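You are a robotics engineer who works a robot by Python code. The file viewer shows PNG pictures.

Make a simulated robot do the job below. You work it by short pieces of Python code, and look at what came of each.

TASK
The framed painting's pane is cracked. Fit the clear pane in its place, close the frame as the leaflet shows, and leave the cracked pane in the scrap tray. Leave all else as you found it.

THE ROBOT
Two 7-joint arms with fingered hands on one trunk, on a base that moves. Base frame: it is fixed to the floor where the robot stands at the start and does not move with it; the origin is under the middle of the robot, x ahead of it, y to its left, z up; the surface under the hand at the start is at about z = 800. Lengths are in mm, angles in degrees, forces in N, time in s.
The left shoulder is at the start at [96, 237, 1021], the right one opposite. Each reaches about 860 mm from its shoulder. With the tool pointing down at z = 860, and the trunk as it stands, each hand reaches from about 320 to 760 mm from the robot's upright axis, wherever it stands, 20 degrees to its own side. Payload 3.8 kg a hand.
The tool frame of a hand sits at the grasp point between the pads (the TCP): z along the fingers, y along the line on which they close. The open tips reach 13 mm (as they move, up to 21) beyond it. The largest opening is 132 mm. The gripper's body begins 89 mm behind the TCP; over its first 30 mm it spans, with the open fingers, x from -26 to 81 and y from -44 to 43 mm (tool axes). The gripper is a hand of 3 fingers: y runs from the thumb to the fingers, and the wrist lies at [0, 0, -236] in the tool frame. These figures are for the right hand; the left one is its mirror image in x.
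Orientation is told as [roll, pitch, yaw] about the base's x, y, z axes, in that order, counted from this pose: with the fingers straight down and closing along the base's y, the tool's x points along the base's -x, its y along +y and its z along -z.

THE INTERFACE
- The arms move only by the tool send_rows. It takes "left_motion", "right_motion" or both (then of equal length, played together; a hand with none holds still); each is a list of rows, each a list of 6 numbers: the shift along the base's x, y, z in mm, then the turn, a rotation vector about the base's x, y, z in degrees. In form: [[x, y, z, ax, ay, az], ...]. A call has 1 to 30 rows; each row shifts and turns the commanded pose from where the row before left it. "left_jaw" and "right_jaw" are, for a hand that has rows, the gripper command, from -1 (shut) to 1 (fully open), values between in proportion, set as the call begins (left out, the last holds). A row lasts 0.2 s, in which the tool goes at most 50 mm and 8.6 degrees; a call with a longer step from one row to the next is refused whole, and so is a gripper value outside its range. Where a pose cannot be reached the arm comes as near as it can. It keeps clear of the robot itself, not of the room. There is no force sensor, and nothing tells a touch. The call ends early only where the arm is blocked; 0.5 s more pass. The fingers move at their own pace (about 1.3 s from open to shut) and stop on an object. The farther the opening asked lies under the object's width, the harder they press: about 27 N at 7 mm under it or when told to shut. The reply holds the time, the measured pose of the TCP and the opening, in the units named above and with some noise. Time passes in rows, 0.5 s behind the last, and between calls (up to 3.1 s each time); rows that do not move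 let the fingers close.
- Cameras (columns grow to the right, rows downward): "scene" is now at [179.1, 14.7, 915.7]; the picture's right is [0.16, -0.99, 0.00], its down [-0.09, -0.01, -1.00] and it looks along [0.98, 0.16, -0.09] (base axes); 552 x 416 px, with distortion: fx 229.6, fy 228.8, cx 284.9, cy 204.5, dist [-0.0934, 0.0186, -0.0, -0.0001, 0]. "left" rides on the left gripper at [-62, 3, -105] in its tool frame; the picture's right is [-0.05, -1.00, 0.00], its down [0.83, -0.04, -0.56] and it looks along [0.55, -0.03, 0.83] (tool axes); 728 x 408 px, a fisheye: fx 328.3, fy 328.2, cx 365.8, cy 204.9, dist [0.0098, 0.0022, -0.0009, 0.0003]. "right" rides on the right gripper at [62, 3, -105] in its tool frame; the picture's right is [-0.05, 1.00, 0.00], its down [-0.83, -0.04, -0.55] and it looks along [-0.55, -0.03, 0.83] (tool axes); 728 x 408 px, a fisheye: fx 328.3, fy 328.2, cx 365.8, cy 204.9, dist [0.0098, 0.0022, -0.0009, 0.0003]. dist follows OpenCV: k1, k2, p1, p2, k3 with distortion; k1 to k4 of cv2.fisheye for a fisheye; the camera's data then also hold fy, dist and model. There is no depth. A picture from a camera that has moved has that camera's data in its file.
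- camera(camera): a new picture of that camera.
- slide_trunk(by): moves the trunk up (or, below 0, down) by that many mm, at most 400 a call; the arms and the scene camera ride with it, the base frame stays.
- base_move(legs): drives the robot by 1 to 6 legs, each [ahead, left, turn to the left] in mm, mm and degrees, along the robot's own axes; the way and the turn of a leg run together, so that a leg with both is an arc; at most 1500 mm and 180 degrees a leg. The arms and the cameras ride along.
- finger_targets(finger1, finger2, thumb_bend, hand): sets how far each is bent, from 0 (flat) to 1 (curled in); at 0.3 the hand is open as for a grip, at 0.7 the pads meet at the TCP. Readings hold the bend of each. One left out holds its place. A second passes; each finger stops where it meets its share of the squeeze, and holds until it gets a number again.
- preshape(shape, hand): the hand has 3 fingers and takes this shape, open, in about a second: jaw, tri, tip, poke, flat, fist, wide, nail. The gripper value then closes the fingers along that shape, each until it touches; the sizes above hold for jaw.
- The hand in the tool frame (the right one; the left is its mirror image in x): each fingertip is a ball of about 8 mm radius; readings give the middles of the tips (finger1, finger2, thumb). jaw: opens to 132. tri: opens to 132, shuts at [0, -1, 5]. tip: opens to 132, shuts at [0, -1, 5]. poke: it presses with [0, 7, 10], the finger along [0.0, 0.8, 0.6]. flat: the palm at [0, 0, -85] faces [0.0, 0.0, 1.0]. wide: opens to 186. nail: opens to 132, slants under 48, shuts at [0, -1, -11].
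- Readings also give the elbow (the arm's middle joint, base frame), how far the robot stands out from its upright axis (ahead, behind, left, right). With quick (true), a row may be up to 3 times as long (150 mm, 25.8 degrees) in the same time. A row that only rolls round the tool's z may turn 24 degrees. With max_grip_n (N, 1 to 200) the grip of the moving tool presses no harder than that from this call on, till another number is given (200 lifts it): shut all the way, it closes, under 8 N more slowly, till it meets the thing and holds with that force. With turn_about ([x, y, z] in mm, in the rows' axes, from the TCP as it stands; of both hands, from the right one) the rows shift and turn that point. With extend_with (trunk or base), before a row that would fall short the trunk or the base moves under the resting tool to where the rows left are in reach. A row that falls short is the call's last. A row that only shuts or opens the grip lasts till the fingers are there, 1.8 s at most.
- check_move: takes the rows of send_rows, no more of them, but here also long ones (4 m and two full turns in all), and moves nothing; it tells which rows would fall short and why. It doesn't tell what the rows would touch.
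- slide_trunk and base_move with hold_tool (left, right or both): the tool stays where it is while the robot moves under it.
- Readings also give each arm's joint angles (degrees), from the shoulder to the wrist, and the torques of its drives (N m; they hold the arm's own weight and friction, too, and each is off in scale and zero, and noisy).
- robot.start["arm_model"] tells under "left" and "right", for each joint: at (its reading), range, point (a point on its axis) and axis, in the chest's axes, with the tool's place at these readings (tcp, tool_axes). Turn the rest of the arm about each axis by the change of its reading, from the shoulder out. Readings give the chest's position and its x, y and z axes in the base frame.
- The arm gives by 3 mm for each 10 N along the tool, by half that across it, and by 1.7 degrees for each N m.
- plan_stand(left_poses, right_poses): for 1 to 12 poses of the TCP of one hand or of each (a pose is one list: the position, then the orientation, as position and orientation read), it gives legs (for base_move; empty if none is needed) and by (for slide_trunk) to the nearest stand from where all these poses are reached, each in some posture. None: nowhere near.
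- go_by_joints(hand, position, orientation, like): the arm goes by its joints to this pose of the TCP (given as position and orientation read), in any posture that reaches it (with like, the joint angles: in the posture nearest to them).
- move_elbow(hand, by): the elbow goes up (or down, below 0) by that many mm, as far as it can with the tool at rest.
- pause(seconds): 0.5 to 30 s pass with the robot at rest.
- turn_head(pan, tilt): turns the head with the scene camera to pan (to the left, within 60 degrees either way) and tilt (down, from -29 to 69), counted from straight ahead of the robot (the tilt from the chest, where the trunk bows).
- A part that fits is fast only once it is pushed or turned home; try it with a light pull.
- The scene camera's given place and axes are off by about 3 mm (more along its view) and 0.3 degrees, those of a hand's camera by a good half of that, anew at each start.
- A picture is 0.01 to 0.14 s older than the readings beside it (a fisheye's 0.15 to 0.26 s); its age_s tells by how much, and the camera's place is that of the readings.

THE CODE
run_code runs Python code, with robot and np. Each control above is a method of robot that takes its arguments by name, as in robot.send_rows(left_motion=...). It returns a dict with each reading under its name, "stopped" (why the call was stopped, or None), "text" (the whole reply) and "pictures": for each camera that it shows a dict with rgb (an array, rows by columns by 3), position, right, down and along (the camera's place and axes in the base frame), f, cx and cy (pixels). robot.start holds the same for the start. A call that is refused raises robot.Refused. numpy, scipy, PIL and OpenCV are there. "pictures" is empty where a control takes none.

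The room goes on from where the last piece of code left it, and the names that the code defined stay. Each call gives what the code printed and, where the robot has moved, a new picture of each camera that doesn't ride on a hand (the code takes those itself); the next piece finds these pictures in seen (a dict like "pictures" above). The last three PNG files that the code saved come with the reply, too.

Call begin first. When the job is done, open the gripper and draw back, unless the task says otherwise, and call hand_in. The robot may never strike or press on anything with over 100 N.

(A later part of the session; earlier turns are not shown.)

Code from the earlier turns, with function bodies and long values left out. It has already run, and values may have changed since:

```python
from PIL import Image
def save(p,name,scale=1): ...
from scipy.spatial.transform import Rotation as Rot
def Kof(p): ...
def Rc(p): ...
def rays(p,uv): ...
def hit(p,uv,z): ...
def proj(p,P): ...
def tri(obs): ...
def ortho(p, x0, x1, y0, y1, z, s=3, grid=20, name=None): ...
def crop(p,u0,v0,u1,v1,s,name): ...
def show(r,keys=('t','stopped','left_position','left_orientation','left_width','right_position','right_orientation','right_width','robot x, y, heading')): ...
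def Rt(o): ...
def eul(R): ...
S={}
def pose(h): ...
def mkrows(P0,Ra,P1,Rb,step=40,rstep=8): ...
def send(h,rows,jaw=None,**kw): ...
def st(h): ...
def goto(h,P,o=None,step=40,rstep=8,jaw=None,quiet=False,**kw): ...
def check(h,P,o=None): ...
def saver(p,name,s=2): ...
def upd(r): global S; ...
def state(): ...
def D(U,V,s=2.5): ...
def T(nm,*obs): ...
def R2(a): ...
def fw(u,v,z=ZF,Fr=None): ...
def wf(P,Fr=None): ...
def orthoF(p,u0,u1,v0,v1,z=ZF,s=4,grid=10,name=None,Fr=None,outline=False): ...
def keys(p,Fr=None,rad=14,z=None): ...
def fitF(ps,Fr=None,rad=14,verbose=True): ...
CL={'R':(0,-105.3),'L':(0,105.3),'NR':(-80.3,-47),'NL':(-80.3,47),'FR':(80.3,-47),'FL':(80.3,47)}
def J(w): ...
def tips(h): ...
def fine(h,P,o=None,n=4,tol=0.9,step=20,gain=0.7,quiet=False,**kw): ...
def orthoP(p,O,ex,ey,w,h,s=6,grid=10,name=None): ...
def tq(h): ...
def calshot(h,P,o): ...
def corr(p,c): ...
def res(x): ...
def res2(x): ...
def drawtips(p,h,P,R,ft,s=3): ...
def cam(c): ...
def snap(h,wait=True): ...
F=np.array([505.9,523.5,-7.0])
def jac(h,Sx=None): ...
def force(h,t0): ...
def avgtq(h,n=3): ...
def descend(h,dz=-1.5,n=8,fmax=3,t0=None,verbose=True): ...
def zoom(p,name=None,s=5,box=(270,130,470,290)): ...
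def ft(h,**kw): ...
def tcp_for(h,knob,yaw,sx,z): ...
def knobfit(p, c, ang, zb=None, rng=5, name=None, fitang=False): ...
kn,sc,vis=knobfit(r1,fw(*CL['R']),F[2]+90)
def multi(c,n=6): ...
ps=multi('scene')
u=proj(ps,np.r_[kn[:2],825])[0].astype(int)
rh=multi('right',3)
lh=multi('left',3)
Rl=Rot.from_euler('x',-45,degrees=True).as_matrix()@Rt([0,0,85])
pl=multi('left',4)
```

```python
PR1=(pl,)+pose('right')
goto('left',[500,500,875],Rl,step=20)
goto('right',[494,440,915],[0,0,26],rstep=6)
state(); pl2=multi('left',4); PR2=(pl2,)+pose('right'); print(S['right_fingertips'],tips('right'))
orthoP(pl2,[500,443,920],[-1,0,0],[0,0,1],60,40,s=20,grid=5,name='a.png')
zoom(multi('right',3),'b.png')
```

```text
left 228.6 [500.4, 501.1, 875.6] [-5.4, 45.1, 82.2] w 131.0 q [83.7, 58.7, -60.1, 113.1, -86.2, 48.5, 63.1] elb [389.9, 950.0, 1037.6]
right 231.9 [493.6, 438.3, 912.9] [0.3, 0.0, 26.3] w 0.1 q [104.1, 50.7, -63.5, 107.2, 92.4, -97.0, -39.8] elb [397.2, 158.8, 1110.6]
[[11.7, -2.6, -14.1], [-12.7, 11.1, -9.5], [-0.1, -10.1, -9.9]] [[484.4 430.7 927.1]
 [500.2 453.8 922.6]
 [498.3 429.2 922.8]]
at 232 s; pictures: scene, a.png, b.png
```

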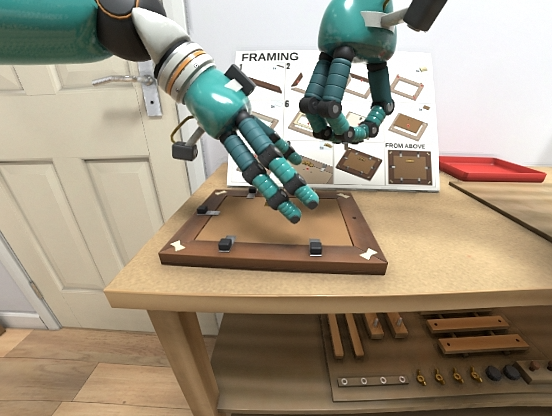

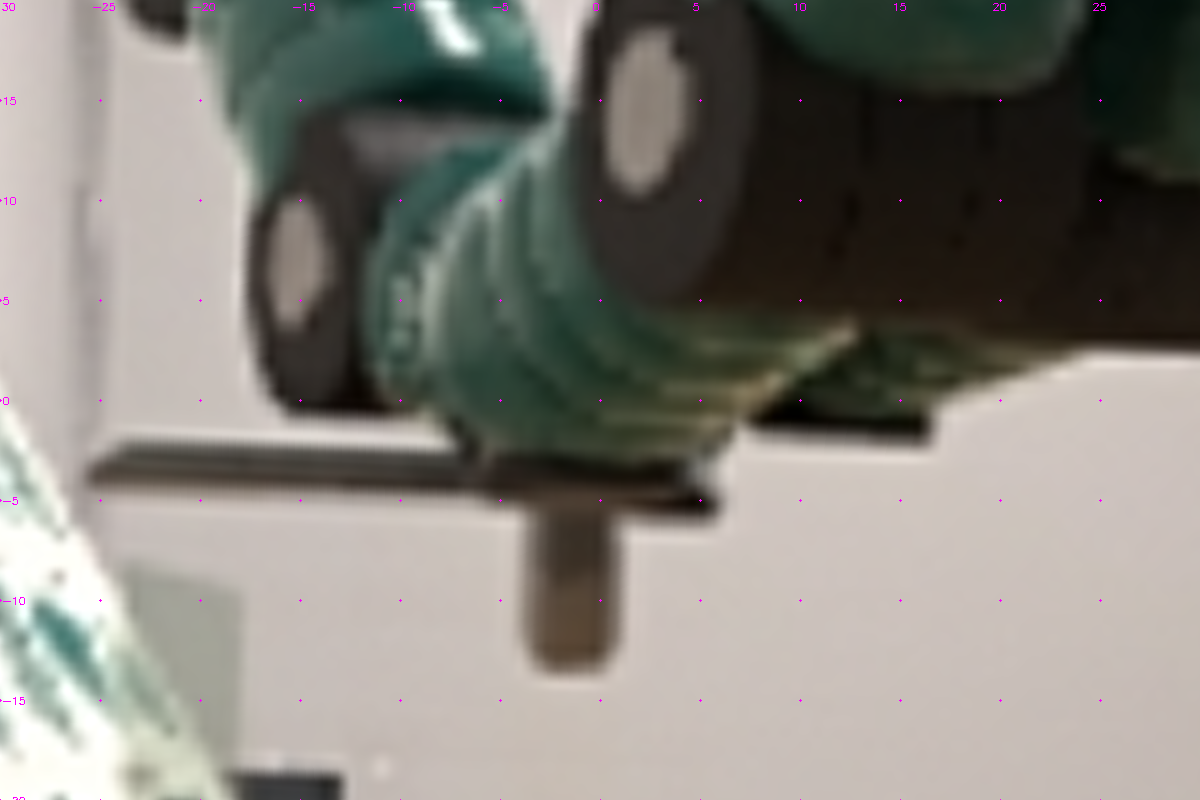

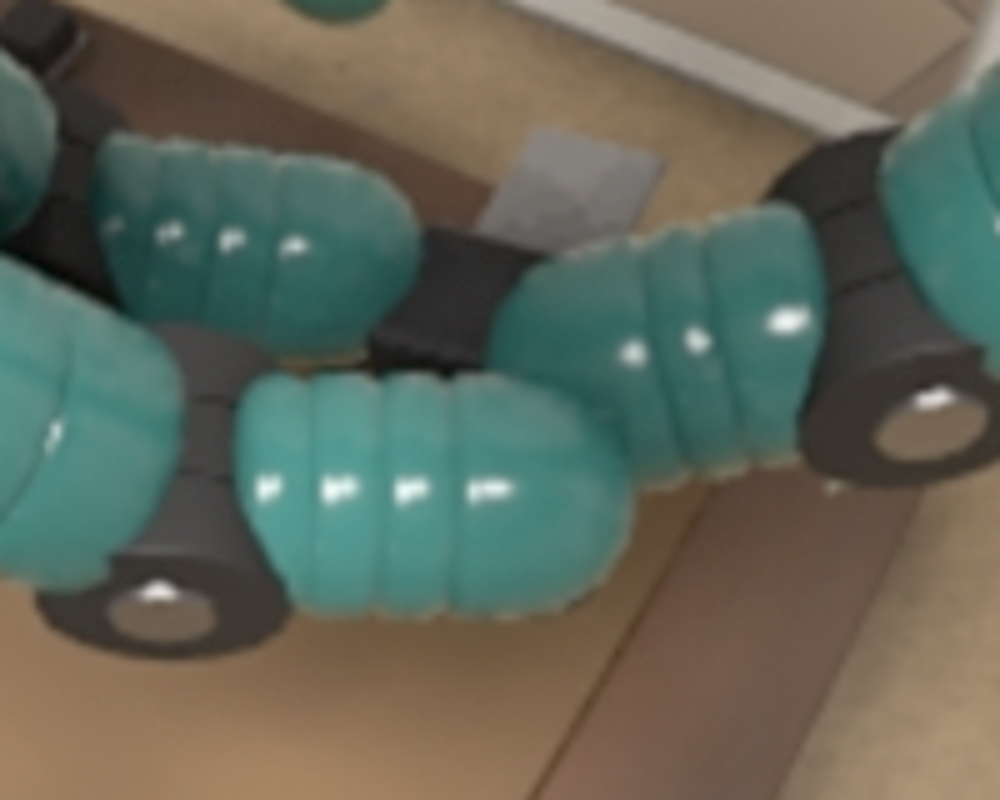

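```python
def tri_tool(obs):
    A=np.zeros((3,3));b=np.zeros(3)
    for (p,P,R),X in obs:
        o=R.T@(p['position']-P); d=R.T@(np.array(X)-p['position']); d/=np.linalg.norm(d)
        M=np.eye(3)-np.outer(d,d);A+=M;b+=M@o
    return np.linalg.solve(A,b)
pin=tri_tool([(PR1,(493.5,449,908.3)),(PR2,(501.4,443,906.5))]); pin0=tri_tool([(PR1,(492.5,449,917)),(PR2,(501.3,443,915.2))])
print(pin,pin0)
ax=(pin-pin0)/np.linalg.norm(pin-pin0)
def Ralign(R,ax):
    a=R@ax; v=np.cross(a,[0,0,-1.]); return Rot.from_rotvec(v/np.linalg.norm(v)*np.arcsin(np.linalg.norm(v))).as_matrix()@R
Rins=Ralign(Rt([0,0,26]),ax); print(eul(Rins))
Rl2=Rot.from_euler('x',-35,degrees=True).as_matrix()@Rt([0,0,83])
goto('left',[505,515,852],Rl2,step=20)
hole=fw(0,-105,816)
goto('right',hole+[22,0,20]-Rins@pin,Rins,step=15)
state(); rh=multi('right',3); orthoF(rh,-20,20,-125,-85,z=815.6,s=20,grid=5,name='a.png');
lh=multi('left',3); orthoF(lh,-20,20,-125,-85,z=816,s=20,grid=5,name='b.png'); saver(lh,'c.png')
```

```text
[-7.74 -1.65  6.92] [-8.06 -0.68 -1.76]
[ 6.37 -2.12 25.88]
left 233.1 [504.9, 514.3, 850.6] [-4.5, 35.0, 81.7] w 131.0 q [88.1, 56.9, -64.2, 111.0, -89.7, 56.2, 65.8] elb [404.6, 930.6, 1049.5]
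right 234.7 [507.0, 417.1, 843.5] [6.3, -1.9, 26.0] w 0.1 q [93.4, 54.6, -63.6, 106.4, 87.4, -87.1, -47.6] elb [375.1, 125.0, 1068.9]
at 235 s; pictures: scene, a.png, b.png, c.png
```

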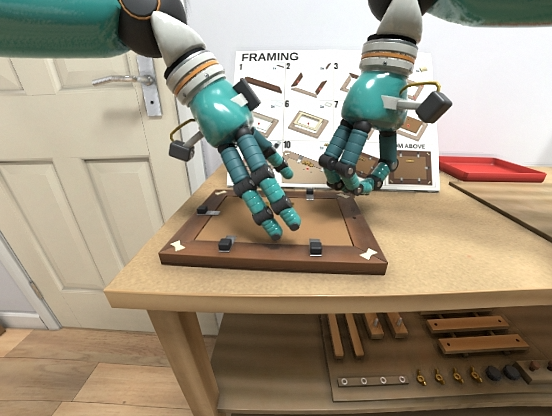

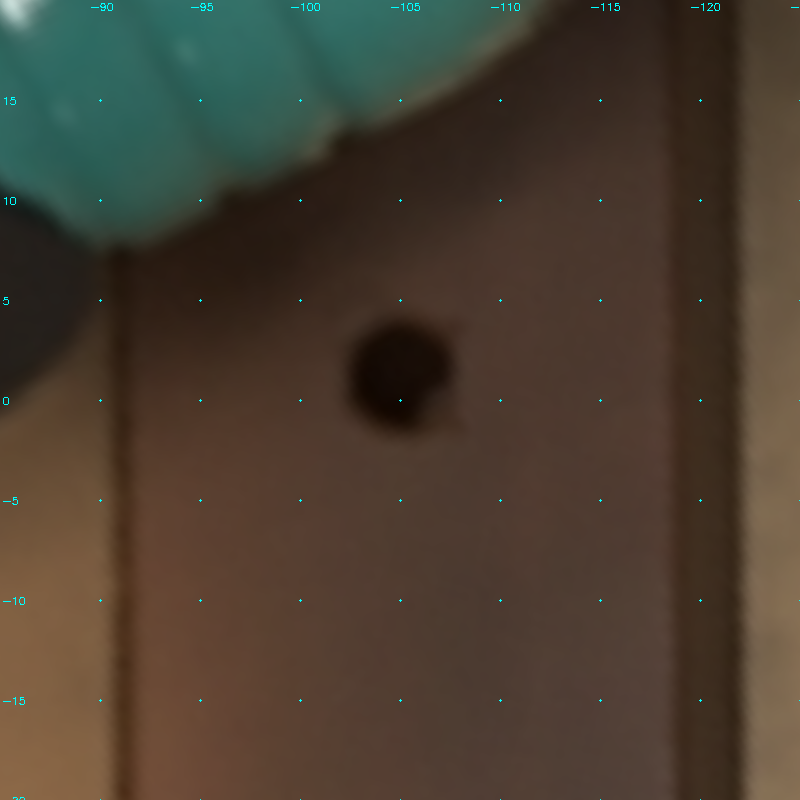

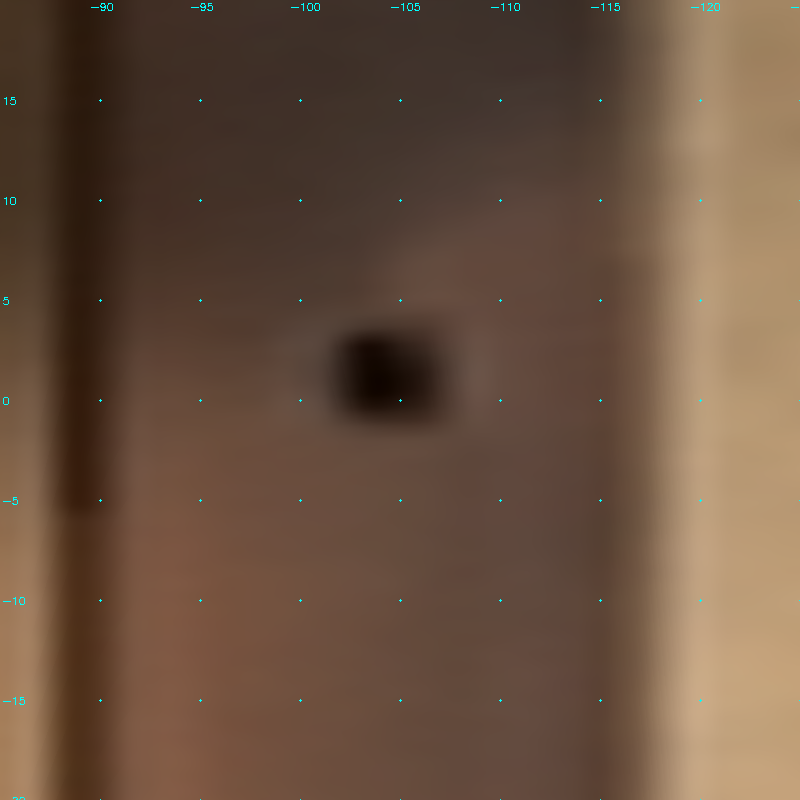

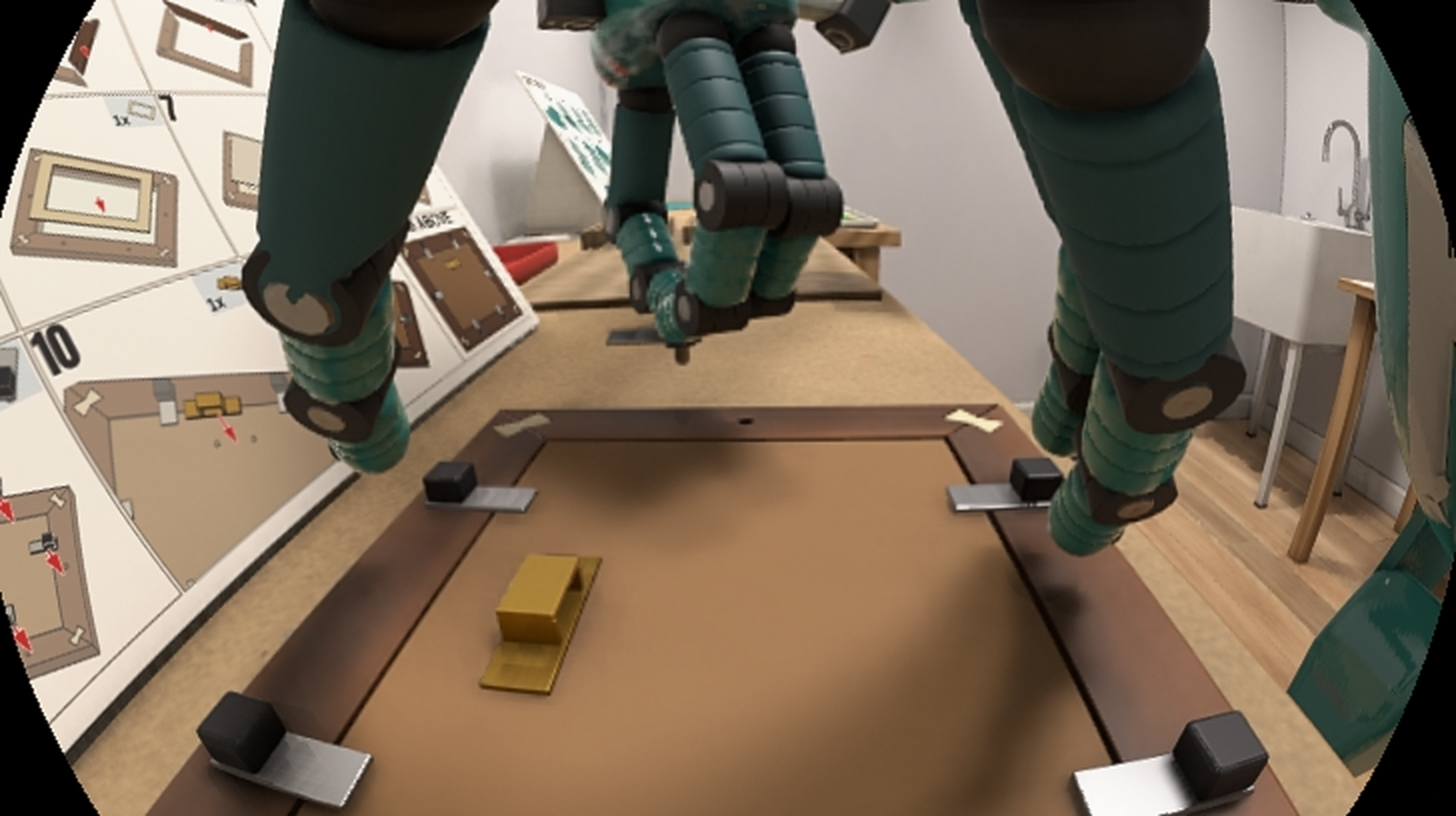

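```python
hole=fw(1.1,-105,815.6)
fine('right',hole+[0,0,8]-Rins@pin,Rins,step=8)
fine('right',hole+[0,0,2.5]-Rins@pin,Rins,step=4,n=6,tol=0.6)
P,R=pose('right'); print(P+R@pin-hole)
state(); lh=multi('left',4); orthoP(lh,hole+[0,0,5],[-1,0,0],[0,0,1],50,30,s=20,grid=5,name='a.png');
```

```text
right 236.4 [486.4, 416.8, 829.9] [6.3, -2.0, 25.9] w 0.1 q [91.3, 55.6, -64.1, 110.9, 85.6, -85.9, -44.6] elb [370.5, 115.0, 1060.2]
right 240.2 [486.1, 416.0, 824.9] [6.3, -1.9, 25.8] w 0.1 q [90.8, 55.5, -64.3, 110.9, 85.0, -85.6, -44.6] elb [367.3, 115.6, 1057.4]
[-0.54 -0.48  2.5 ]
at 241 s; pictures: scene, a.png
```

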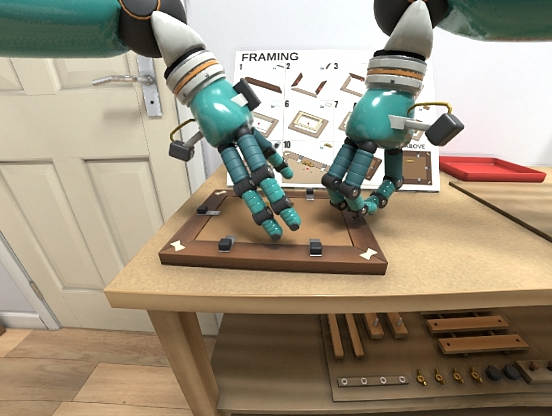

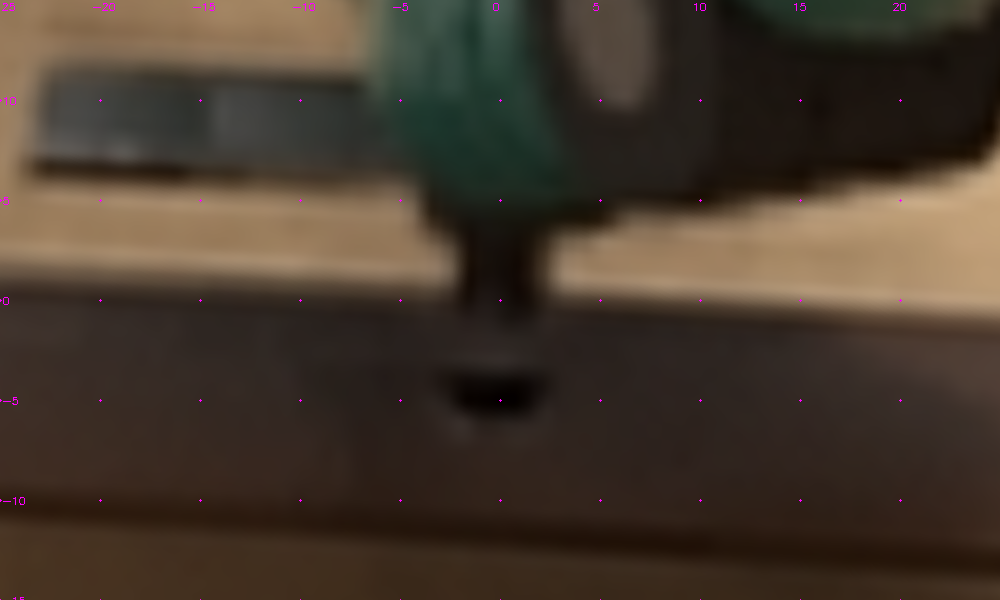

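```python
t0R=avgtq('right',3)
def lower(h,target,R,pin,t0,dz=-1.2,n=12,fmax=3,g=0.5):
    for i in range(n):
        P,Rr=pose(h); e=target-(P+Rr@pin)
        send(h,[[e[0]*g,e[1]*g,dz,0,0,0],[0]*6]); P,Rr=pose(h); f=force(h,t0)
        print(P+Rr@pin-target,f)
        if f[2]>fmax: break
lower('right',hole,Rins,pin,t0R,n=10)
state(); lh=multi('left',4); orthoP(lh,hole+[0,0,5],[-1,0,0],[0,0,1],60,30,s=20,grid=5,name='a.png'); zoom(cam('right'),'b.png');
```

```text
[0.56 0.42 1.6 ] [-0.16 -0.05  0.4 ]
[0.36 0.13 0.9 ] [0.1  0.31 0.01]
[0.48 0.12 0.62] [-0.01  0.08  1.96]
[-0.52  0.74 -0.37] [-0.09  1.44  4.05]
at 244 s; pictures: scene, a.png, b.png
```

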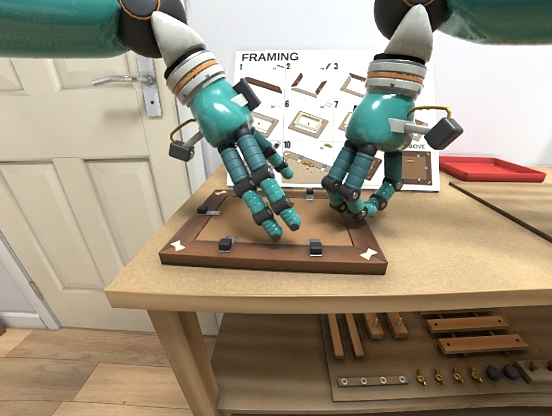

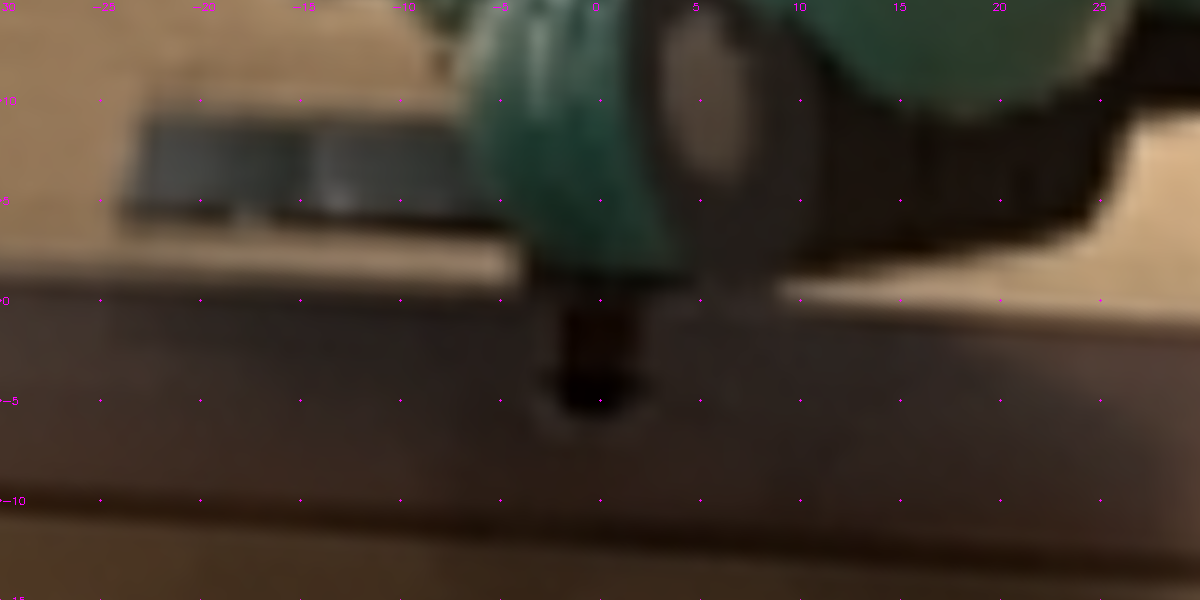

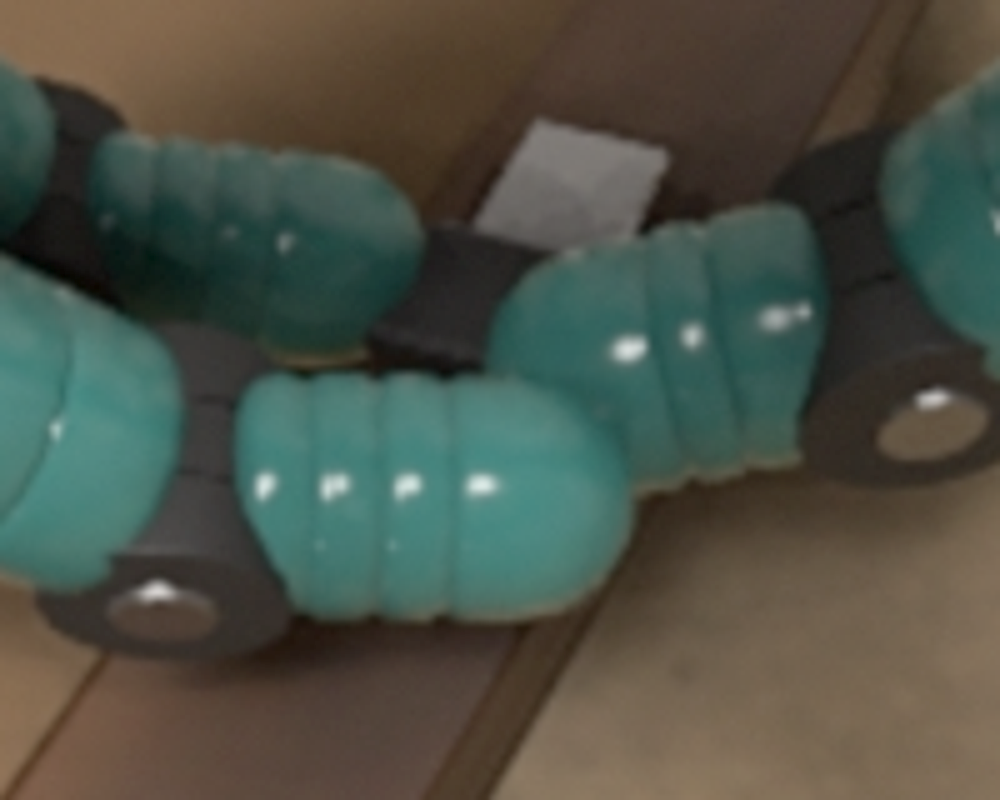

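```python
for d in [(0,0.8,0.5),(0,0.8,0),(0,0.6,-0.5)]:
    send('right',[list(d)+[0,0,0],[0]*6]); P,R=pose('right'); print(P+R@pin-hole,force('right',t0R))
state(); lh=multi('left',4); orthoP(lh,hole+[0,0,5],[-1,0,0],[0,0,1],60,30,s=20,grid=5,name='a.png');
```

```text
[-0.55  0.93 -0.3 ] [0.36 0.25 2.32]
[-1.64  0.52 -0.4 ] [-0.19 -1.08  3.9 ]
[-1.64  0.82 -0.5 ] [-0.5  -1.93  4.3 ]
at 246 s; pictures: scene, a.png
```

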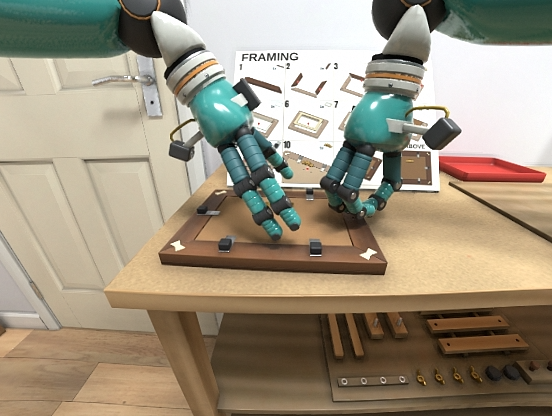

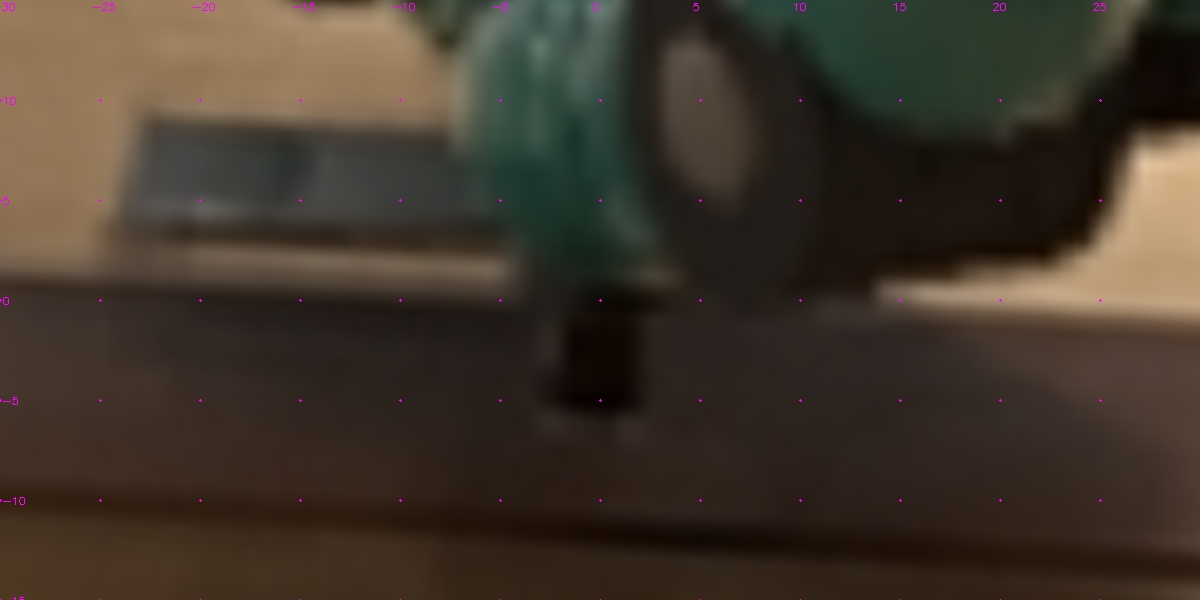

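```python
for d in [(0.8,-0.9,0),(0.3,-0.2,-1),(0,0,-1),(0,0,-1)]:
    send('right',[list(d)+[0,0,0],[0]*6]); P,R=pose('right'); f=force('right',t0R); print(P+R@pin-hole,f,S['right_fingertips'])
    if f[2]>8: break
state(); lh=multi('left',4); orthoP(lh,hole+[0,0,5],[-1,0,0],[0,0,1],60,30,s=20,grid=5,name='a.png'); zoom(cam('right'),'b.png');
```

```text
[-1.54  0.72 -0.5 ] [-0.47 -1.09  4.69] [[11.7, -2.6, -14.1], [-11.7, 11.3, -10.1], [-0.1, -10.1, -9.9]]
[ 0.56  1.04 -0.7 ] [-1.38 -0.72  6.29] [[11.7, -2.6, -14.1], [-11.7, 11.3, -10.1], [-0.1, -10.1, -9.9]]
[ 0.85  1.35 -1.1 ] [-1.95 -0.68  8.59] [[11.7, -2.6, -14.1], [-11.7, 11.3, -10.1], [-0.1, -10.1, -9.9]]
at 249 s; pictures: scene, a.png, b.png
```

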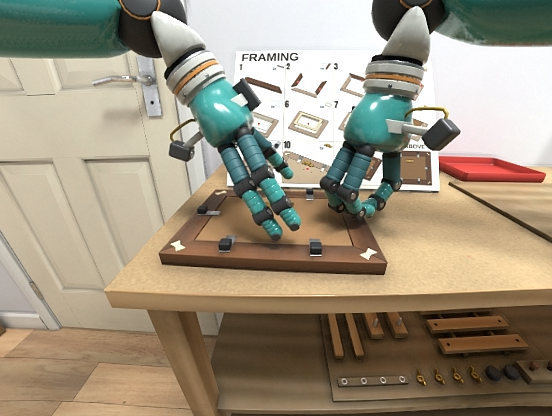

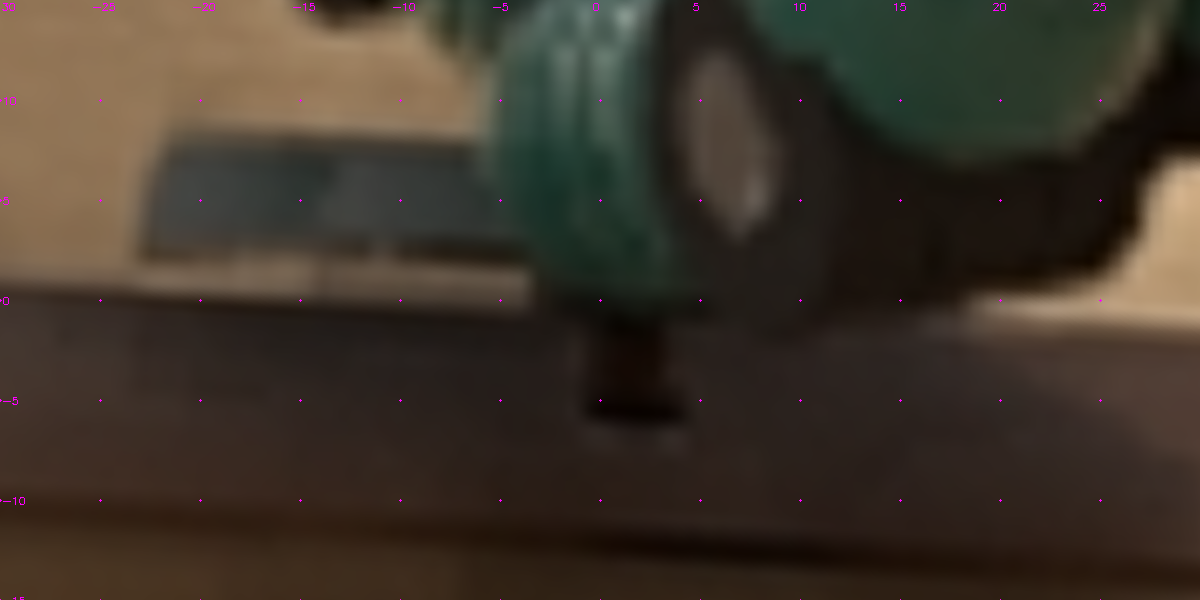

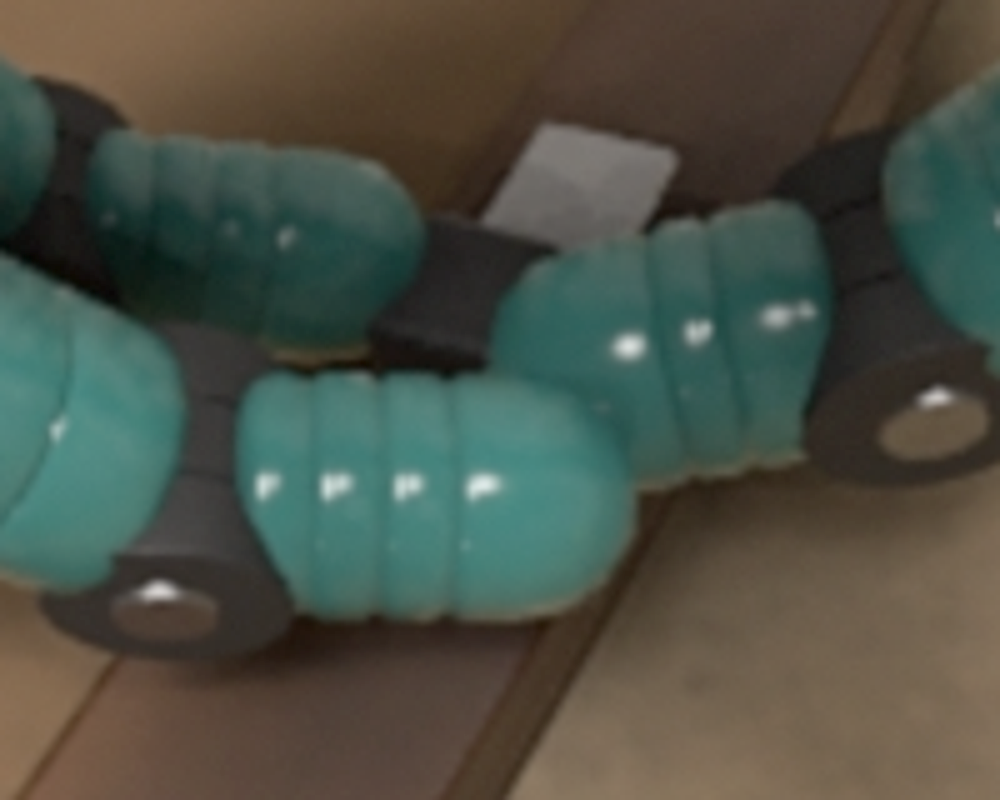

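```python
rh=multi('right',4)
send('right',[[0,0,2,0,0,0],[0]*6]); print(force('right',t0R))
a=orthoF(rh,-30,45,-130,-80,z=815.6,s=12,grid=5); b=orthoF(rh,-30,45,-130,-80,z=825.6,s=12,grid=5)
Image.fromarray((255*(np.hstack([a,b])/255.)**.7).astype(np.uint8)).save('a.png')
print(wf(hole))
```

```text
[-1.42 -0.06  3.95]
[   1.1 -105. ]
at 249 s; pictures: scene, a.png
```

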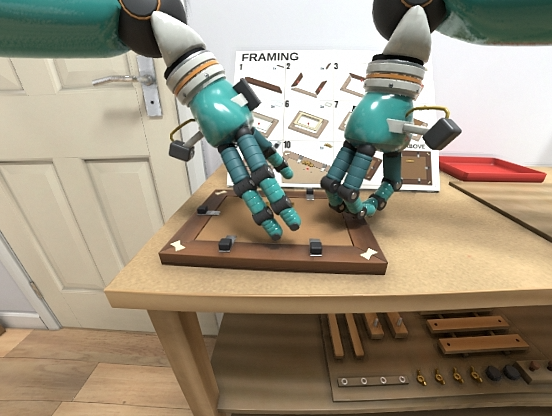

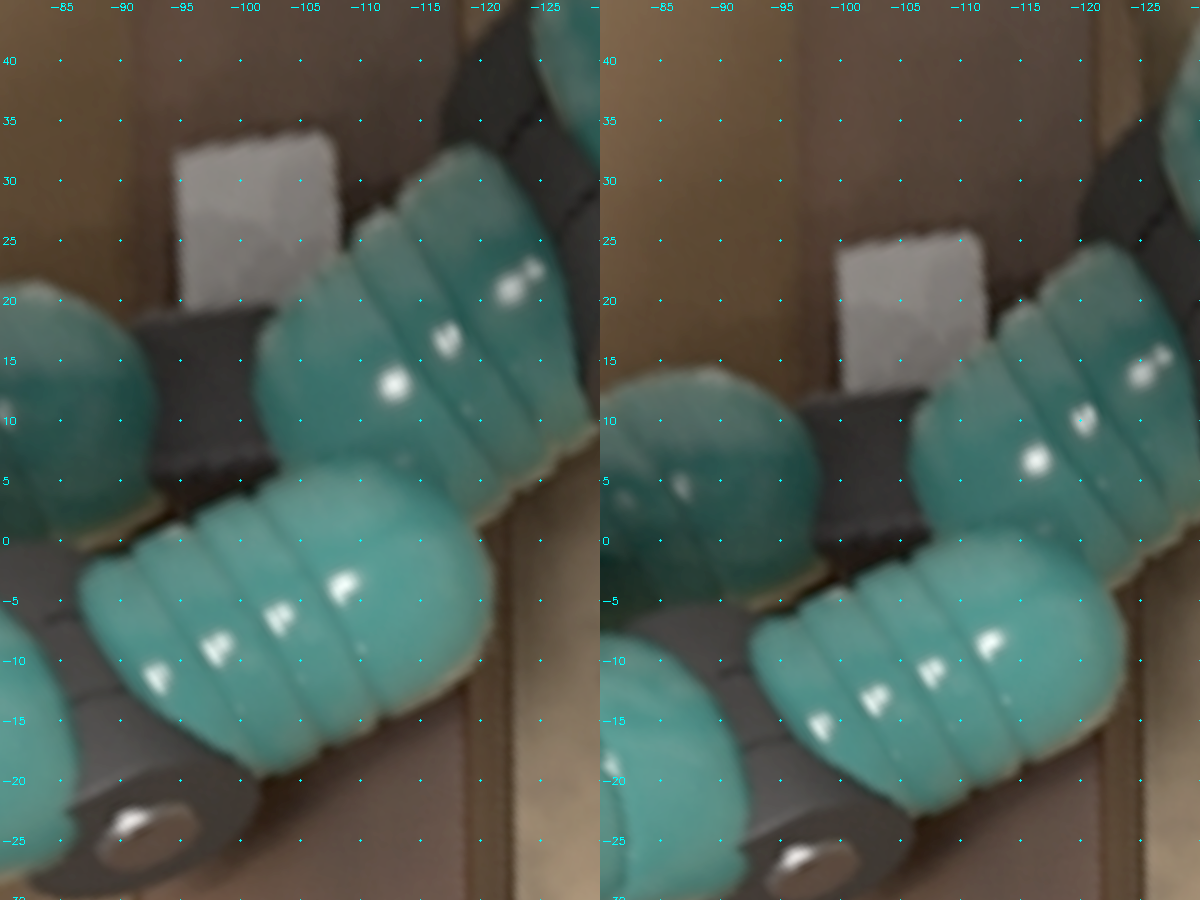

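```python
send('right',[[0,0,3,0,0,0],[0]*6]); 
hole2=fw(1.3,-102.0,815.6)
fine('right',hole2+[0,0,2.5]-Rins@pin,Rins,step=4,n=6,tol=0.6)
state(); lh=multi('left',4); a=orthoP(lh,hole+[0,0,5],[-1,0,0],[0,0,1],60,30,s=20,grid=5)
t0R=avgtq('right',2)
lower('right',hole2,Rins,pin,t0R,n=10)
state(); lh=multi('left',4); b=orthoP(lh,hole+[0,0,5],[-1,0,0],[0,0,1],60,30,s=20,grid=5)
Image.fromarray((255*(np.vstack([a,b])/255.)**.6).astype(np.uint8)).save('a.png')
rh=multi('right',4);orthoF(rh,-30,45,-130,-80,z=825.6,s=12,grid=5,name='b.png');
```

```text
right 250.7 [487.1, 419.2, 825.2] [6.0, -2.3, 25.9] w 0.1 q [90.9, 55.0, -64.3, 111.0, 84.4, -85.6, -44.2] elb [368.5, 118.2, 1057.1]
[-0.05  0.57  2.36] [-0.26  0.11  0.48]
[0.05 0.67 0.16] [-0.39  0.18  0.27]
[-0.95  0.77 -1.04] [-0.09 -0.46  0.67]
[-0.45  0.87 -1.44] [-1.3   0.23  1.18]
[ 0.85  0.07 -2.24] [-0.61  1.41  1.38]
[ 0.25 -0.33 -3.94] [-0.17  2.53  0.4 ]
[ 1.05 -1.23 -6.34] [-0.4   1.1   1.26]
[-0.15 -0.73 -6.44] [0.66 0.45 0.28]
[-1.35 -0.93 -6.14] [-0.55 -0.38  3.11]
at 257 s; pictures: scene, a.png, b.png
```

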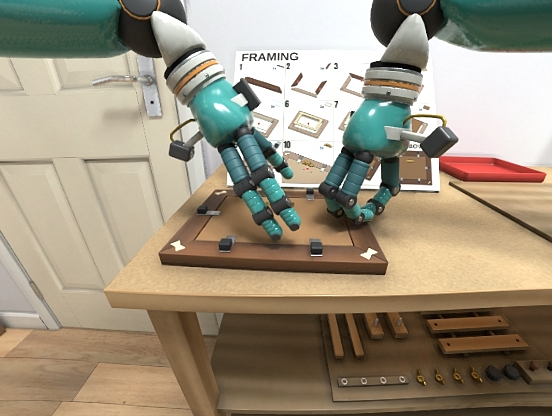

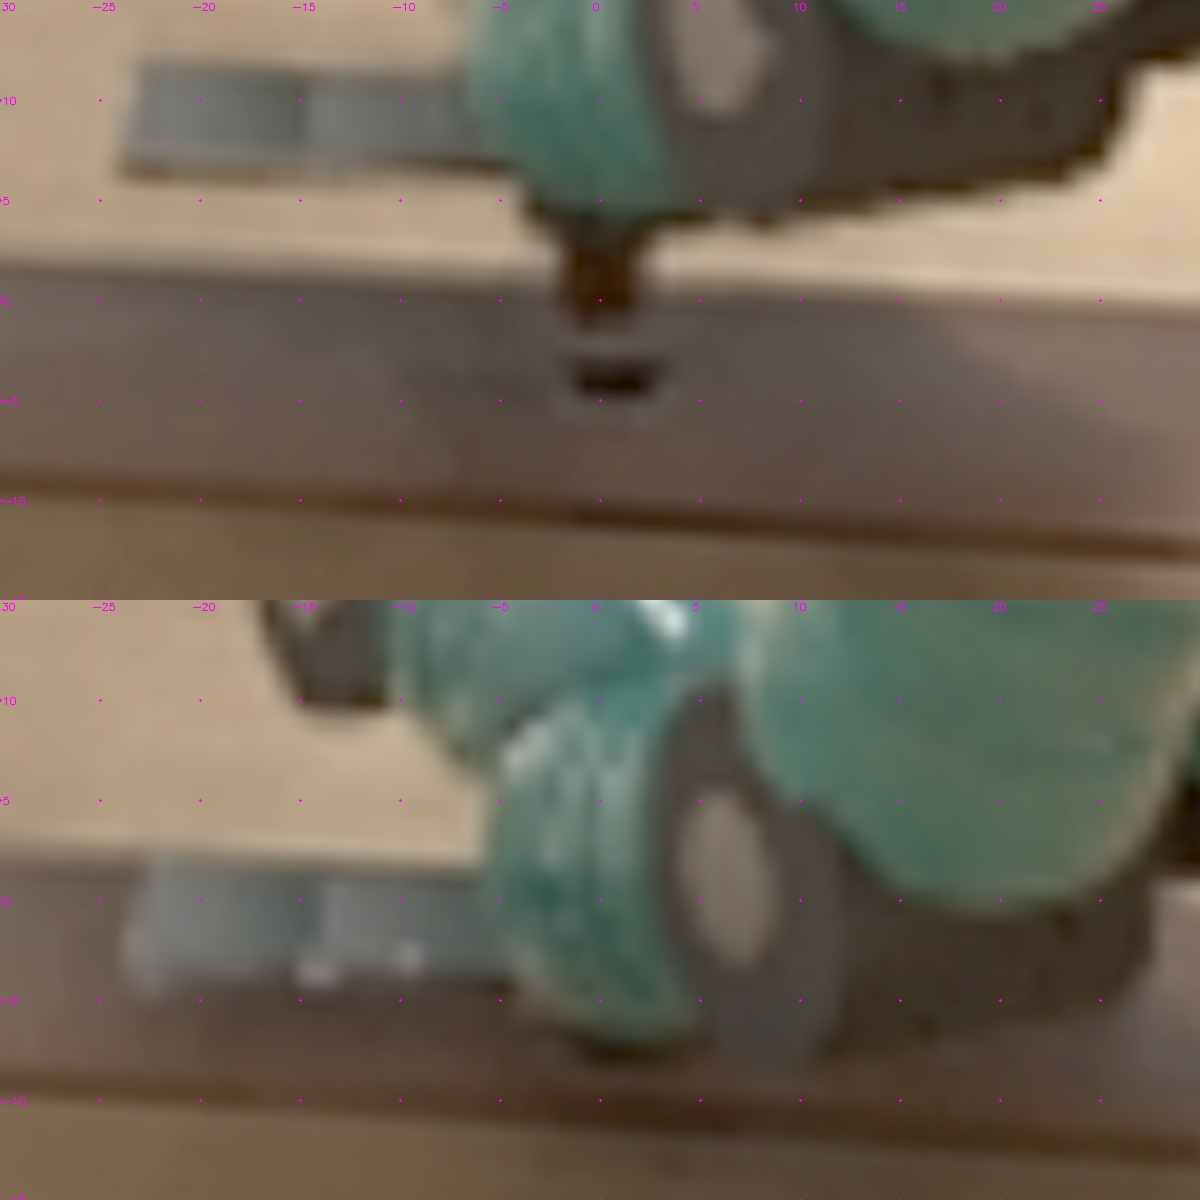

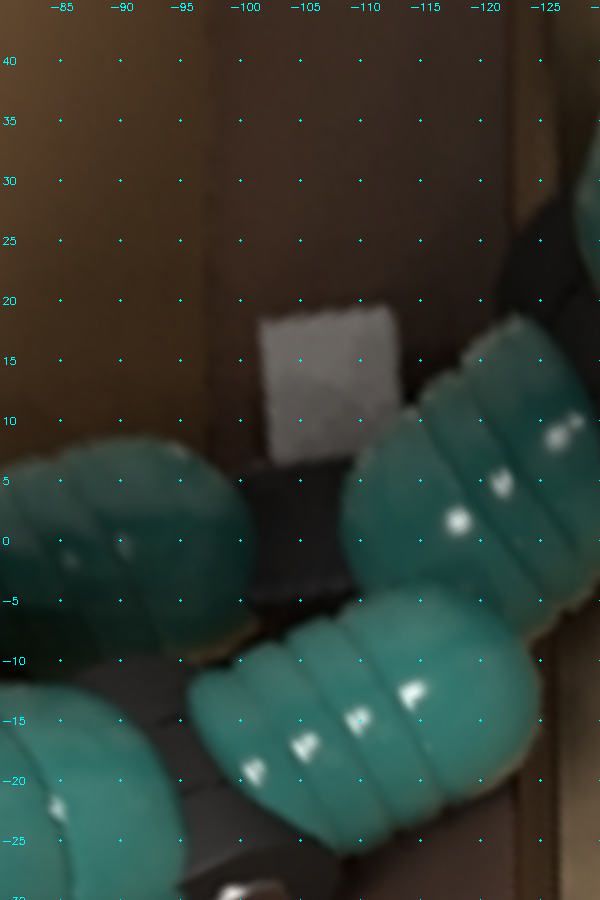

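```python
send('right',[[0,0,0.8,0,0,0],[0]*6]); 
send('right',[[0]*6],jaw=J(22)); state()
send('right',[[0,0,5,0,0,0]]*4+[[0]*6]); st('right')
state(); lh=multi('left',4); b=orthoP(lh,hole+[0,0,5],[-1,0,0],[0,0,1],60,30,s=20,grid=5)
Image.fromarray((255*(b/255.)**.6).astype(np.uint8)).save('a.png')
rh=multi('right',2); zoom(rh,'b.png');
```

```text
right 261.0 [487.4, 417.4, 834.1] [6.0, -2.3, 25.9] w 23.1 q [92.6, 55.9, -64.7, 111.6, 85.9, -85.7, -43.8] elb [372.7, 116.6, 1063.2]
at 262 s; pictures: scene, a.png, b.png
```

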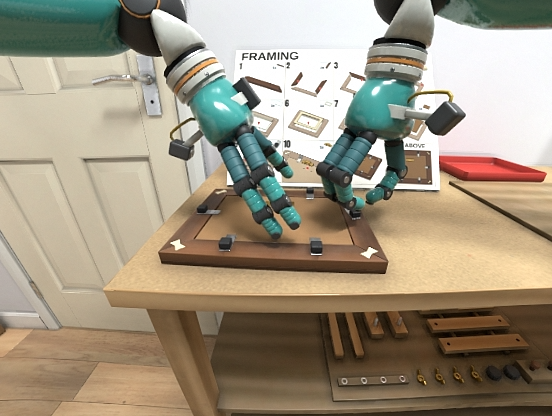

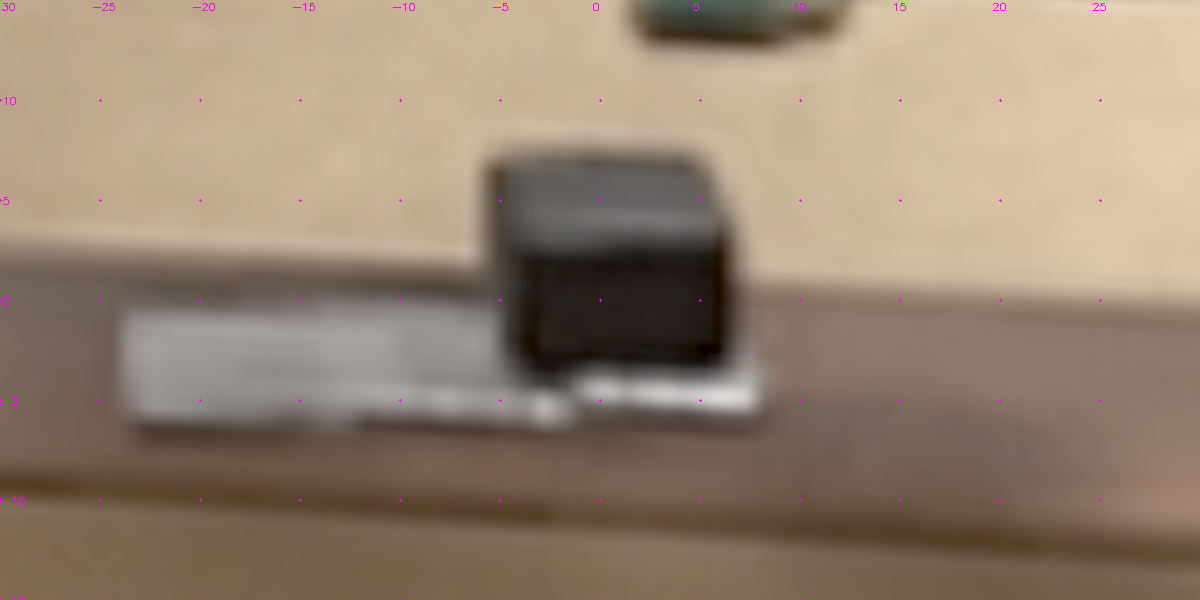

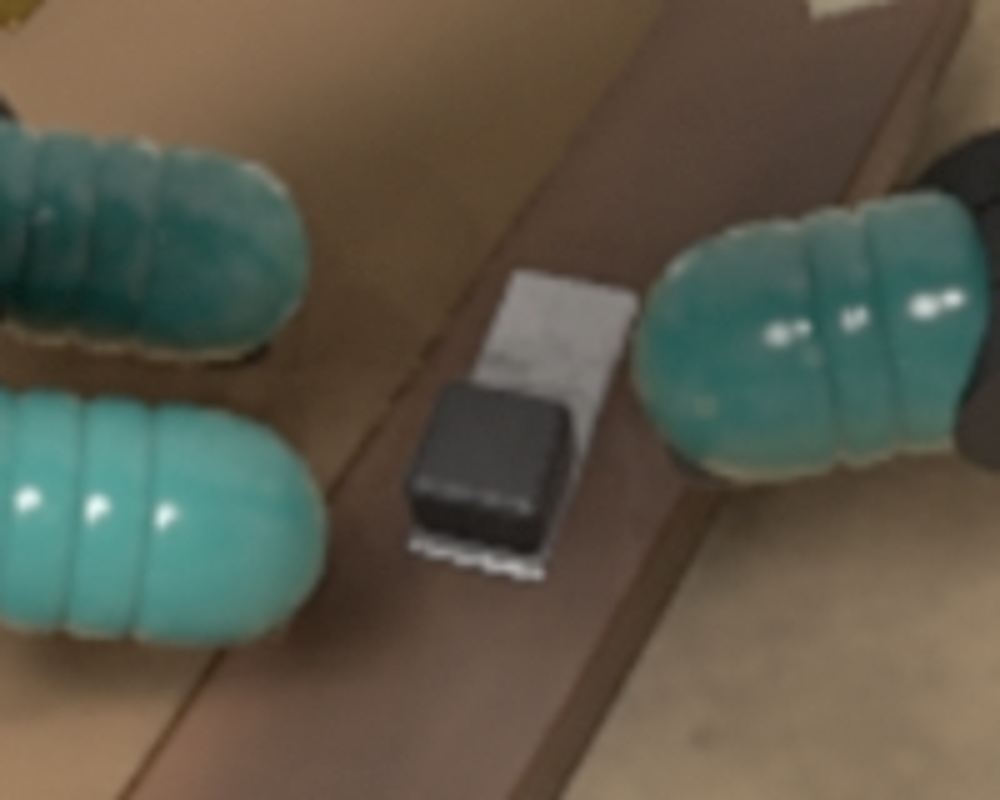

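```python
TD={'R':90,'L':-90,'NR':0,'NL':0,'FR':180,'FL':180}
T0={}
def hold(h,u,v,fz=18):
    if S[h+'_shape']!='jaw': upd(robot.preshape(shape='jaw',hand=h))
    o=[0,0,F[2]+90]
    goto(h,fw(u,v,880),o,jaw=1,quiet=True); goto(h,fw(u,v,836),o,step=15,quiet=True); fine(h,fw(u,v,834),o,quiet=True)
    T0[h]=avgtq(h,2)
    for i in range(10):
        send(h,[[0,0,-2.5,0,0,0],[0]*6]); f=force(h,T0[h])
        if f[2]>fz: break
    print('hold',S[h+'_position'],f)
def unhold(h):
    send(h,[[0,0,10,0,0,0]]*2+[[0,0,25,0,0,0]]*2)
def yaw_for(tongue,sx):
    y=tongue-(205.8 if sx>0 else -25.8); return (y+90)%360-90
def aim(h,nm,sx,tongue=None,fitang=False):
    tongue=F[2]+TD[nm] if tongue is None else tongue
    y=yaw_for(tongue,sx)
    if S[h+'_shape']!='nail': upd(robot.preshape(shape='nail',hand=h))
    goto(h,tcp_for(h,fw(*CL[nm]),y,sx,862),[0,0,y],jaw=J(32),quiet=True)
    goto(h,tcp_for(h,fw(*CL[nm]),y,sx,828),[0,0,y],step=15,quiet=True); state()
    kn,sc,vis=knobfit(snap(h),fw(*CL[nm]),tongue,fitang=fitang); print(nm,kn,wf(kn),sc,'yaw',y)
    return kn,vis
def grip(h,kn,sx,N=20,z0=816.5):
    y=yaw_for(kn[2],sx)
    send(h,[[0]*6],jaw=J(18))
    tg=tcp_for(h,kn,y,sx,z0)
    fine(h,tg,[0,0,y],step=6,n=5,quiet=True)
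    T0[h]=avgtq(h,2)
    for i in range(8):
        e=tg-pose(h)[0]
        send(h,[[e[0]*.5,e[1]*.5,-1.2,0,0,0],[0]*6]); f=force(h,T0[h])
        if f[2]>1.6: break
    print('touch',S[h+'_position'],f,'err',pose(h)[0][:2]-tg[:2])
    a=zoom(snap(h),s=3)
    send(h,[[0]*6],jaw=-1,max_grip_n=N); state(); print(S[h+'_fingertips'],force(h,T0[h]))
    return np.hstack([a,zoom(snap(h),s=3)])
goto('right',fw(-40,-105,880),[0,0,F[2]+25],quiet=True)
goto('left',fw(0,60,900),[0,0,F[2]+90],quiet=True)
F=fitF([snap('left')]);print(F)
hold('left',0,80,fz=19)
kn,vis=aim('right','NR',-1); Image.fromarray(vis).resize((800,800)).save('a.png')
```

```text
[[78.5, 104.3, 143.4], [78.2, -102.0, 145.2], [-78.7, 103.4, 151.2], [-78.7, -103.0, 167.0]]
[505.8  524.19  -6.89]
hold [515.3, 605.0, 826.4] [-2.46  2.97 20.46]
NR [421.77 483.75  -6.89] [-78.57 -50.23] 0.7607613368626298 yaw 18.90687553763317
at 277 s; pictures: scene, a.png
```

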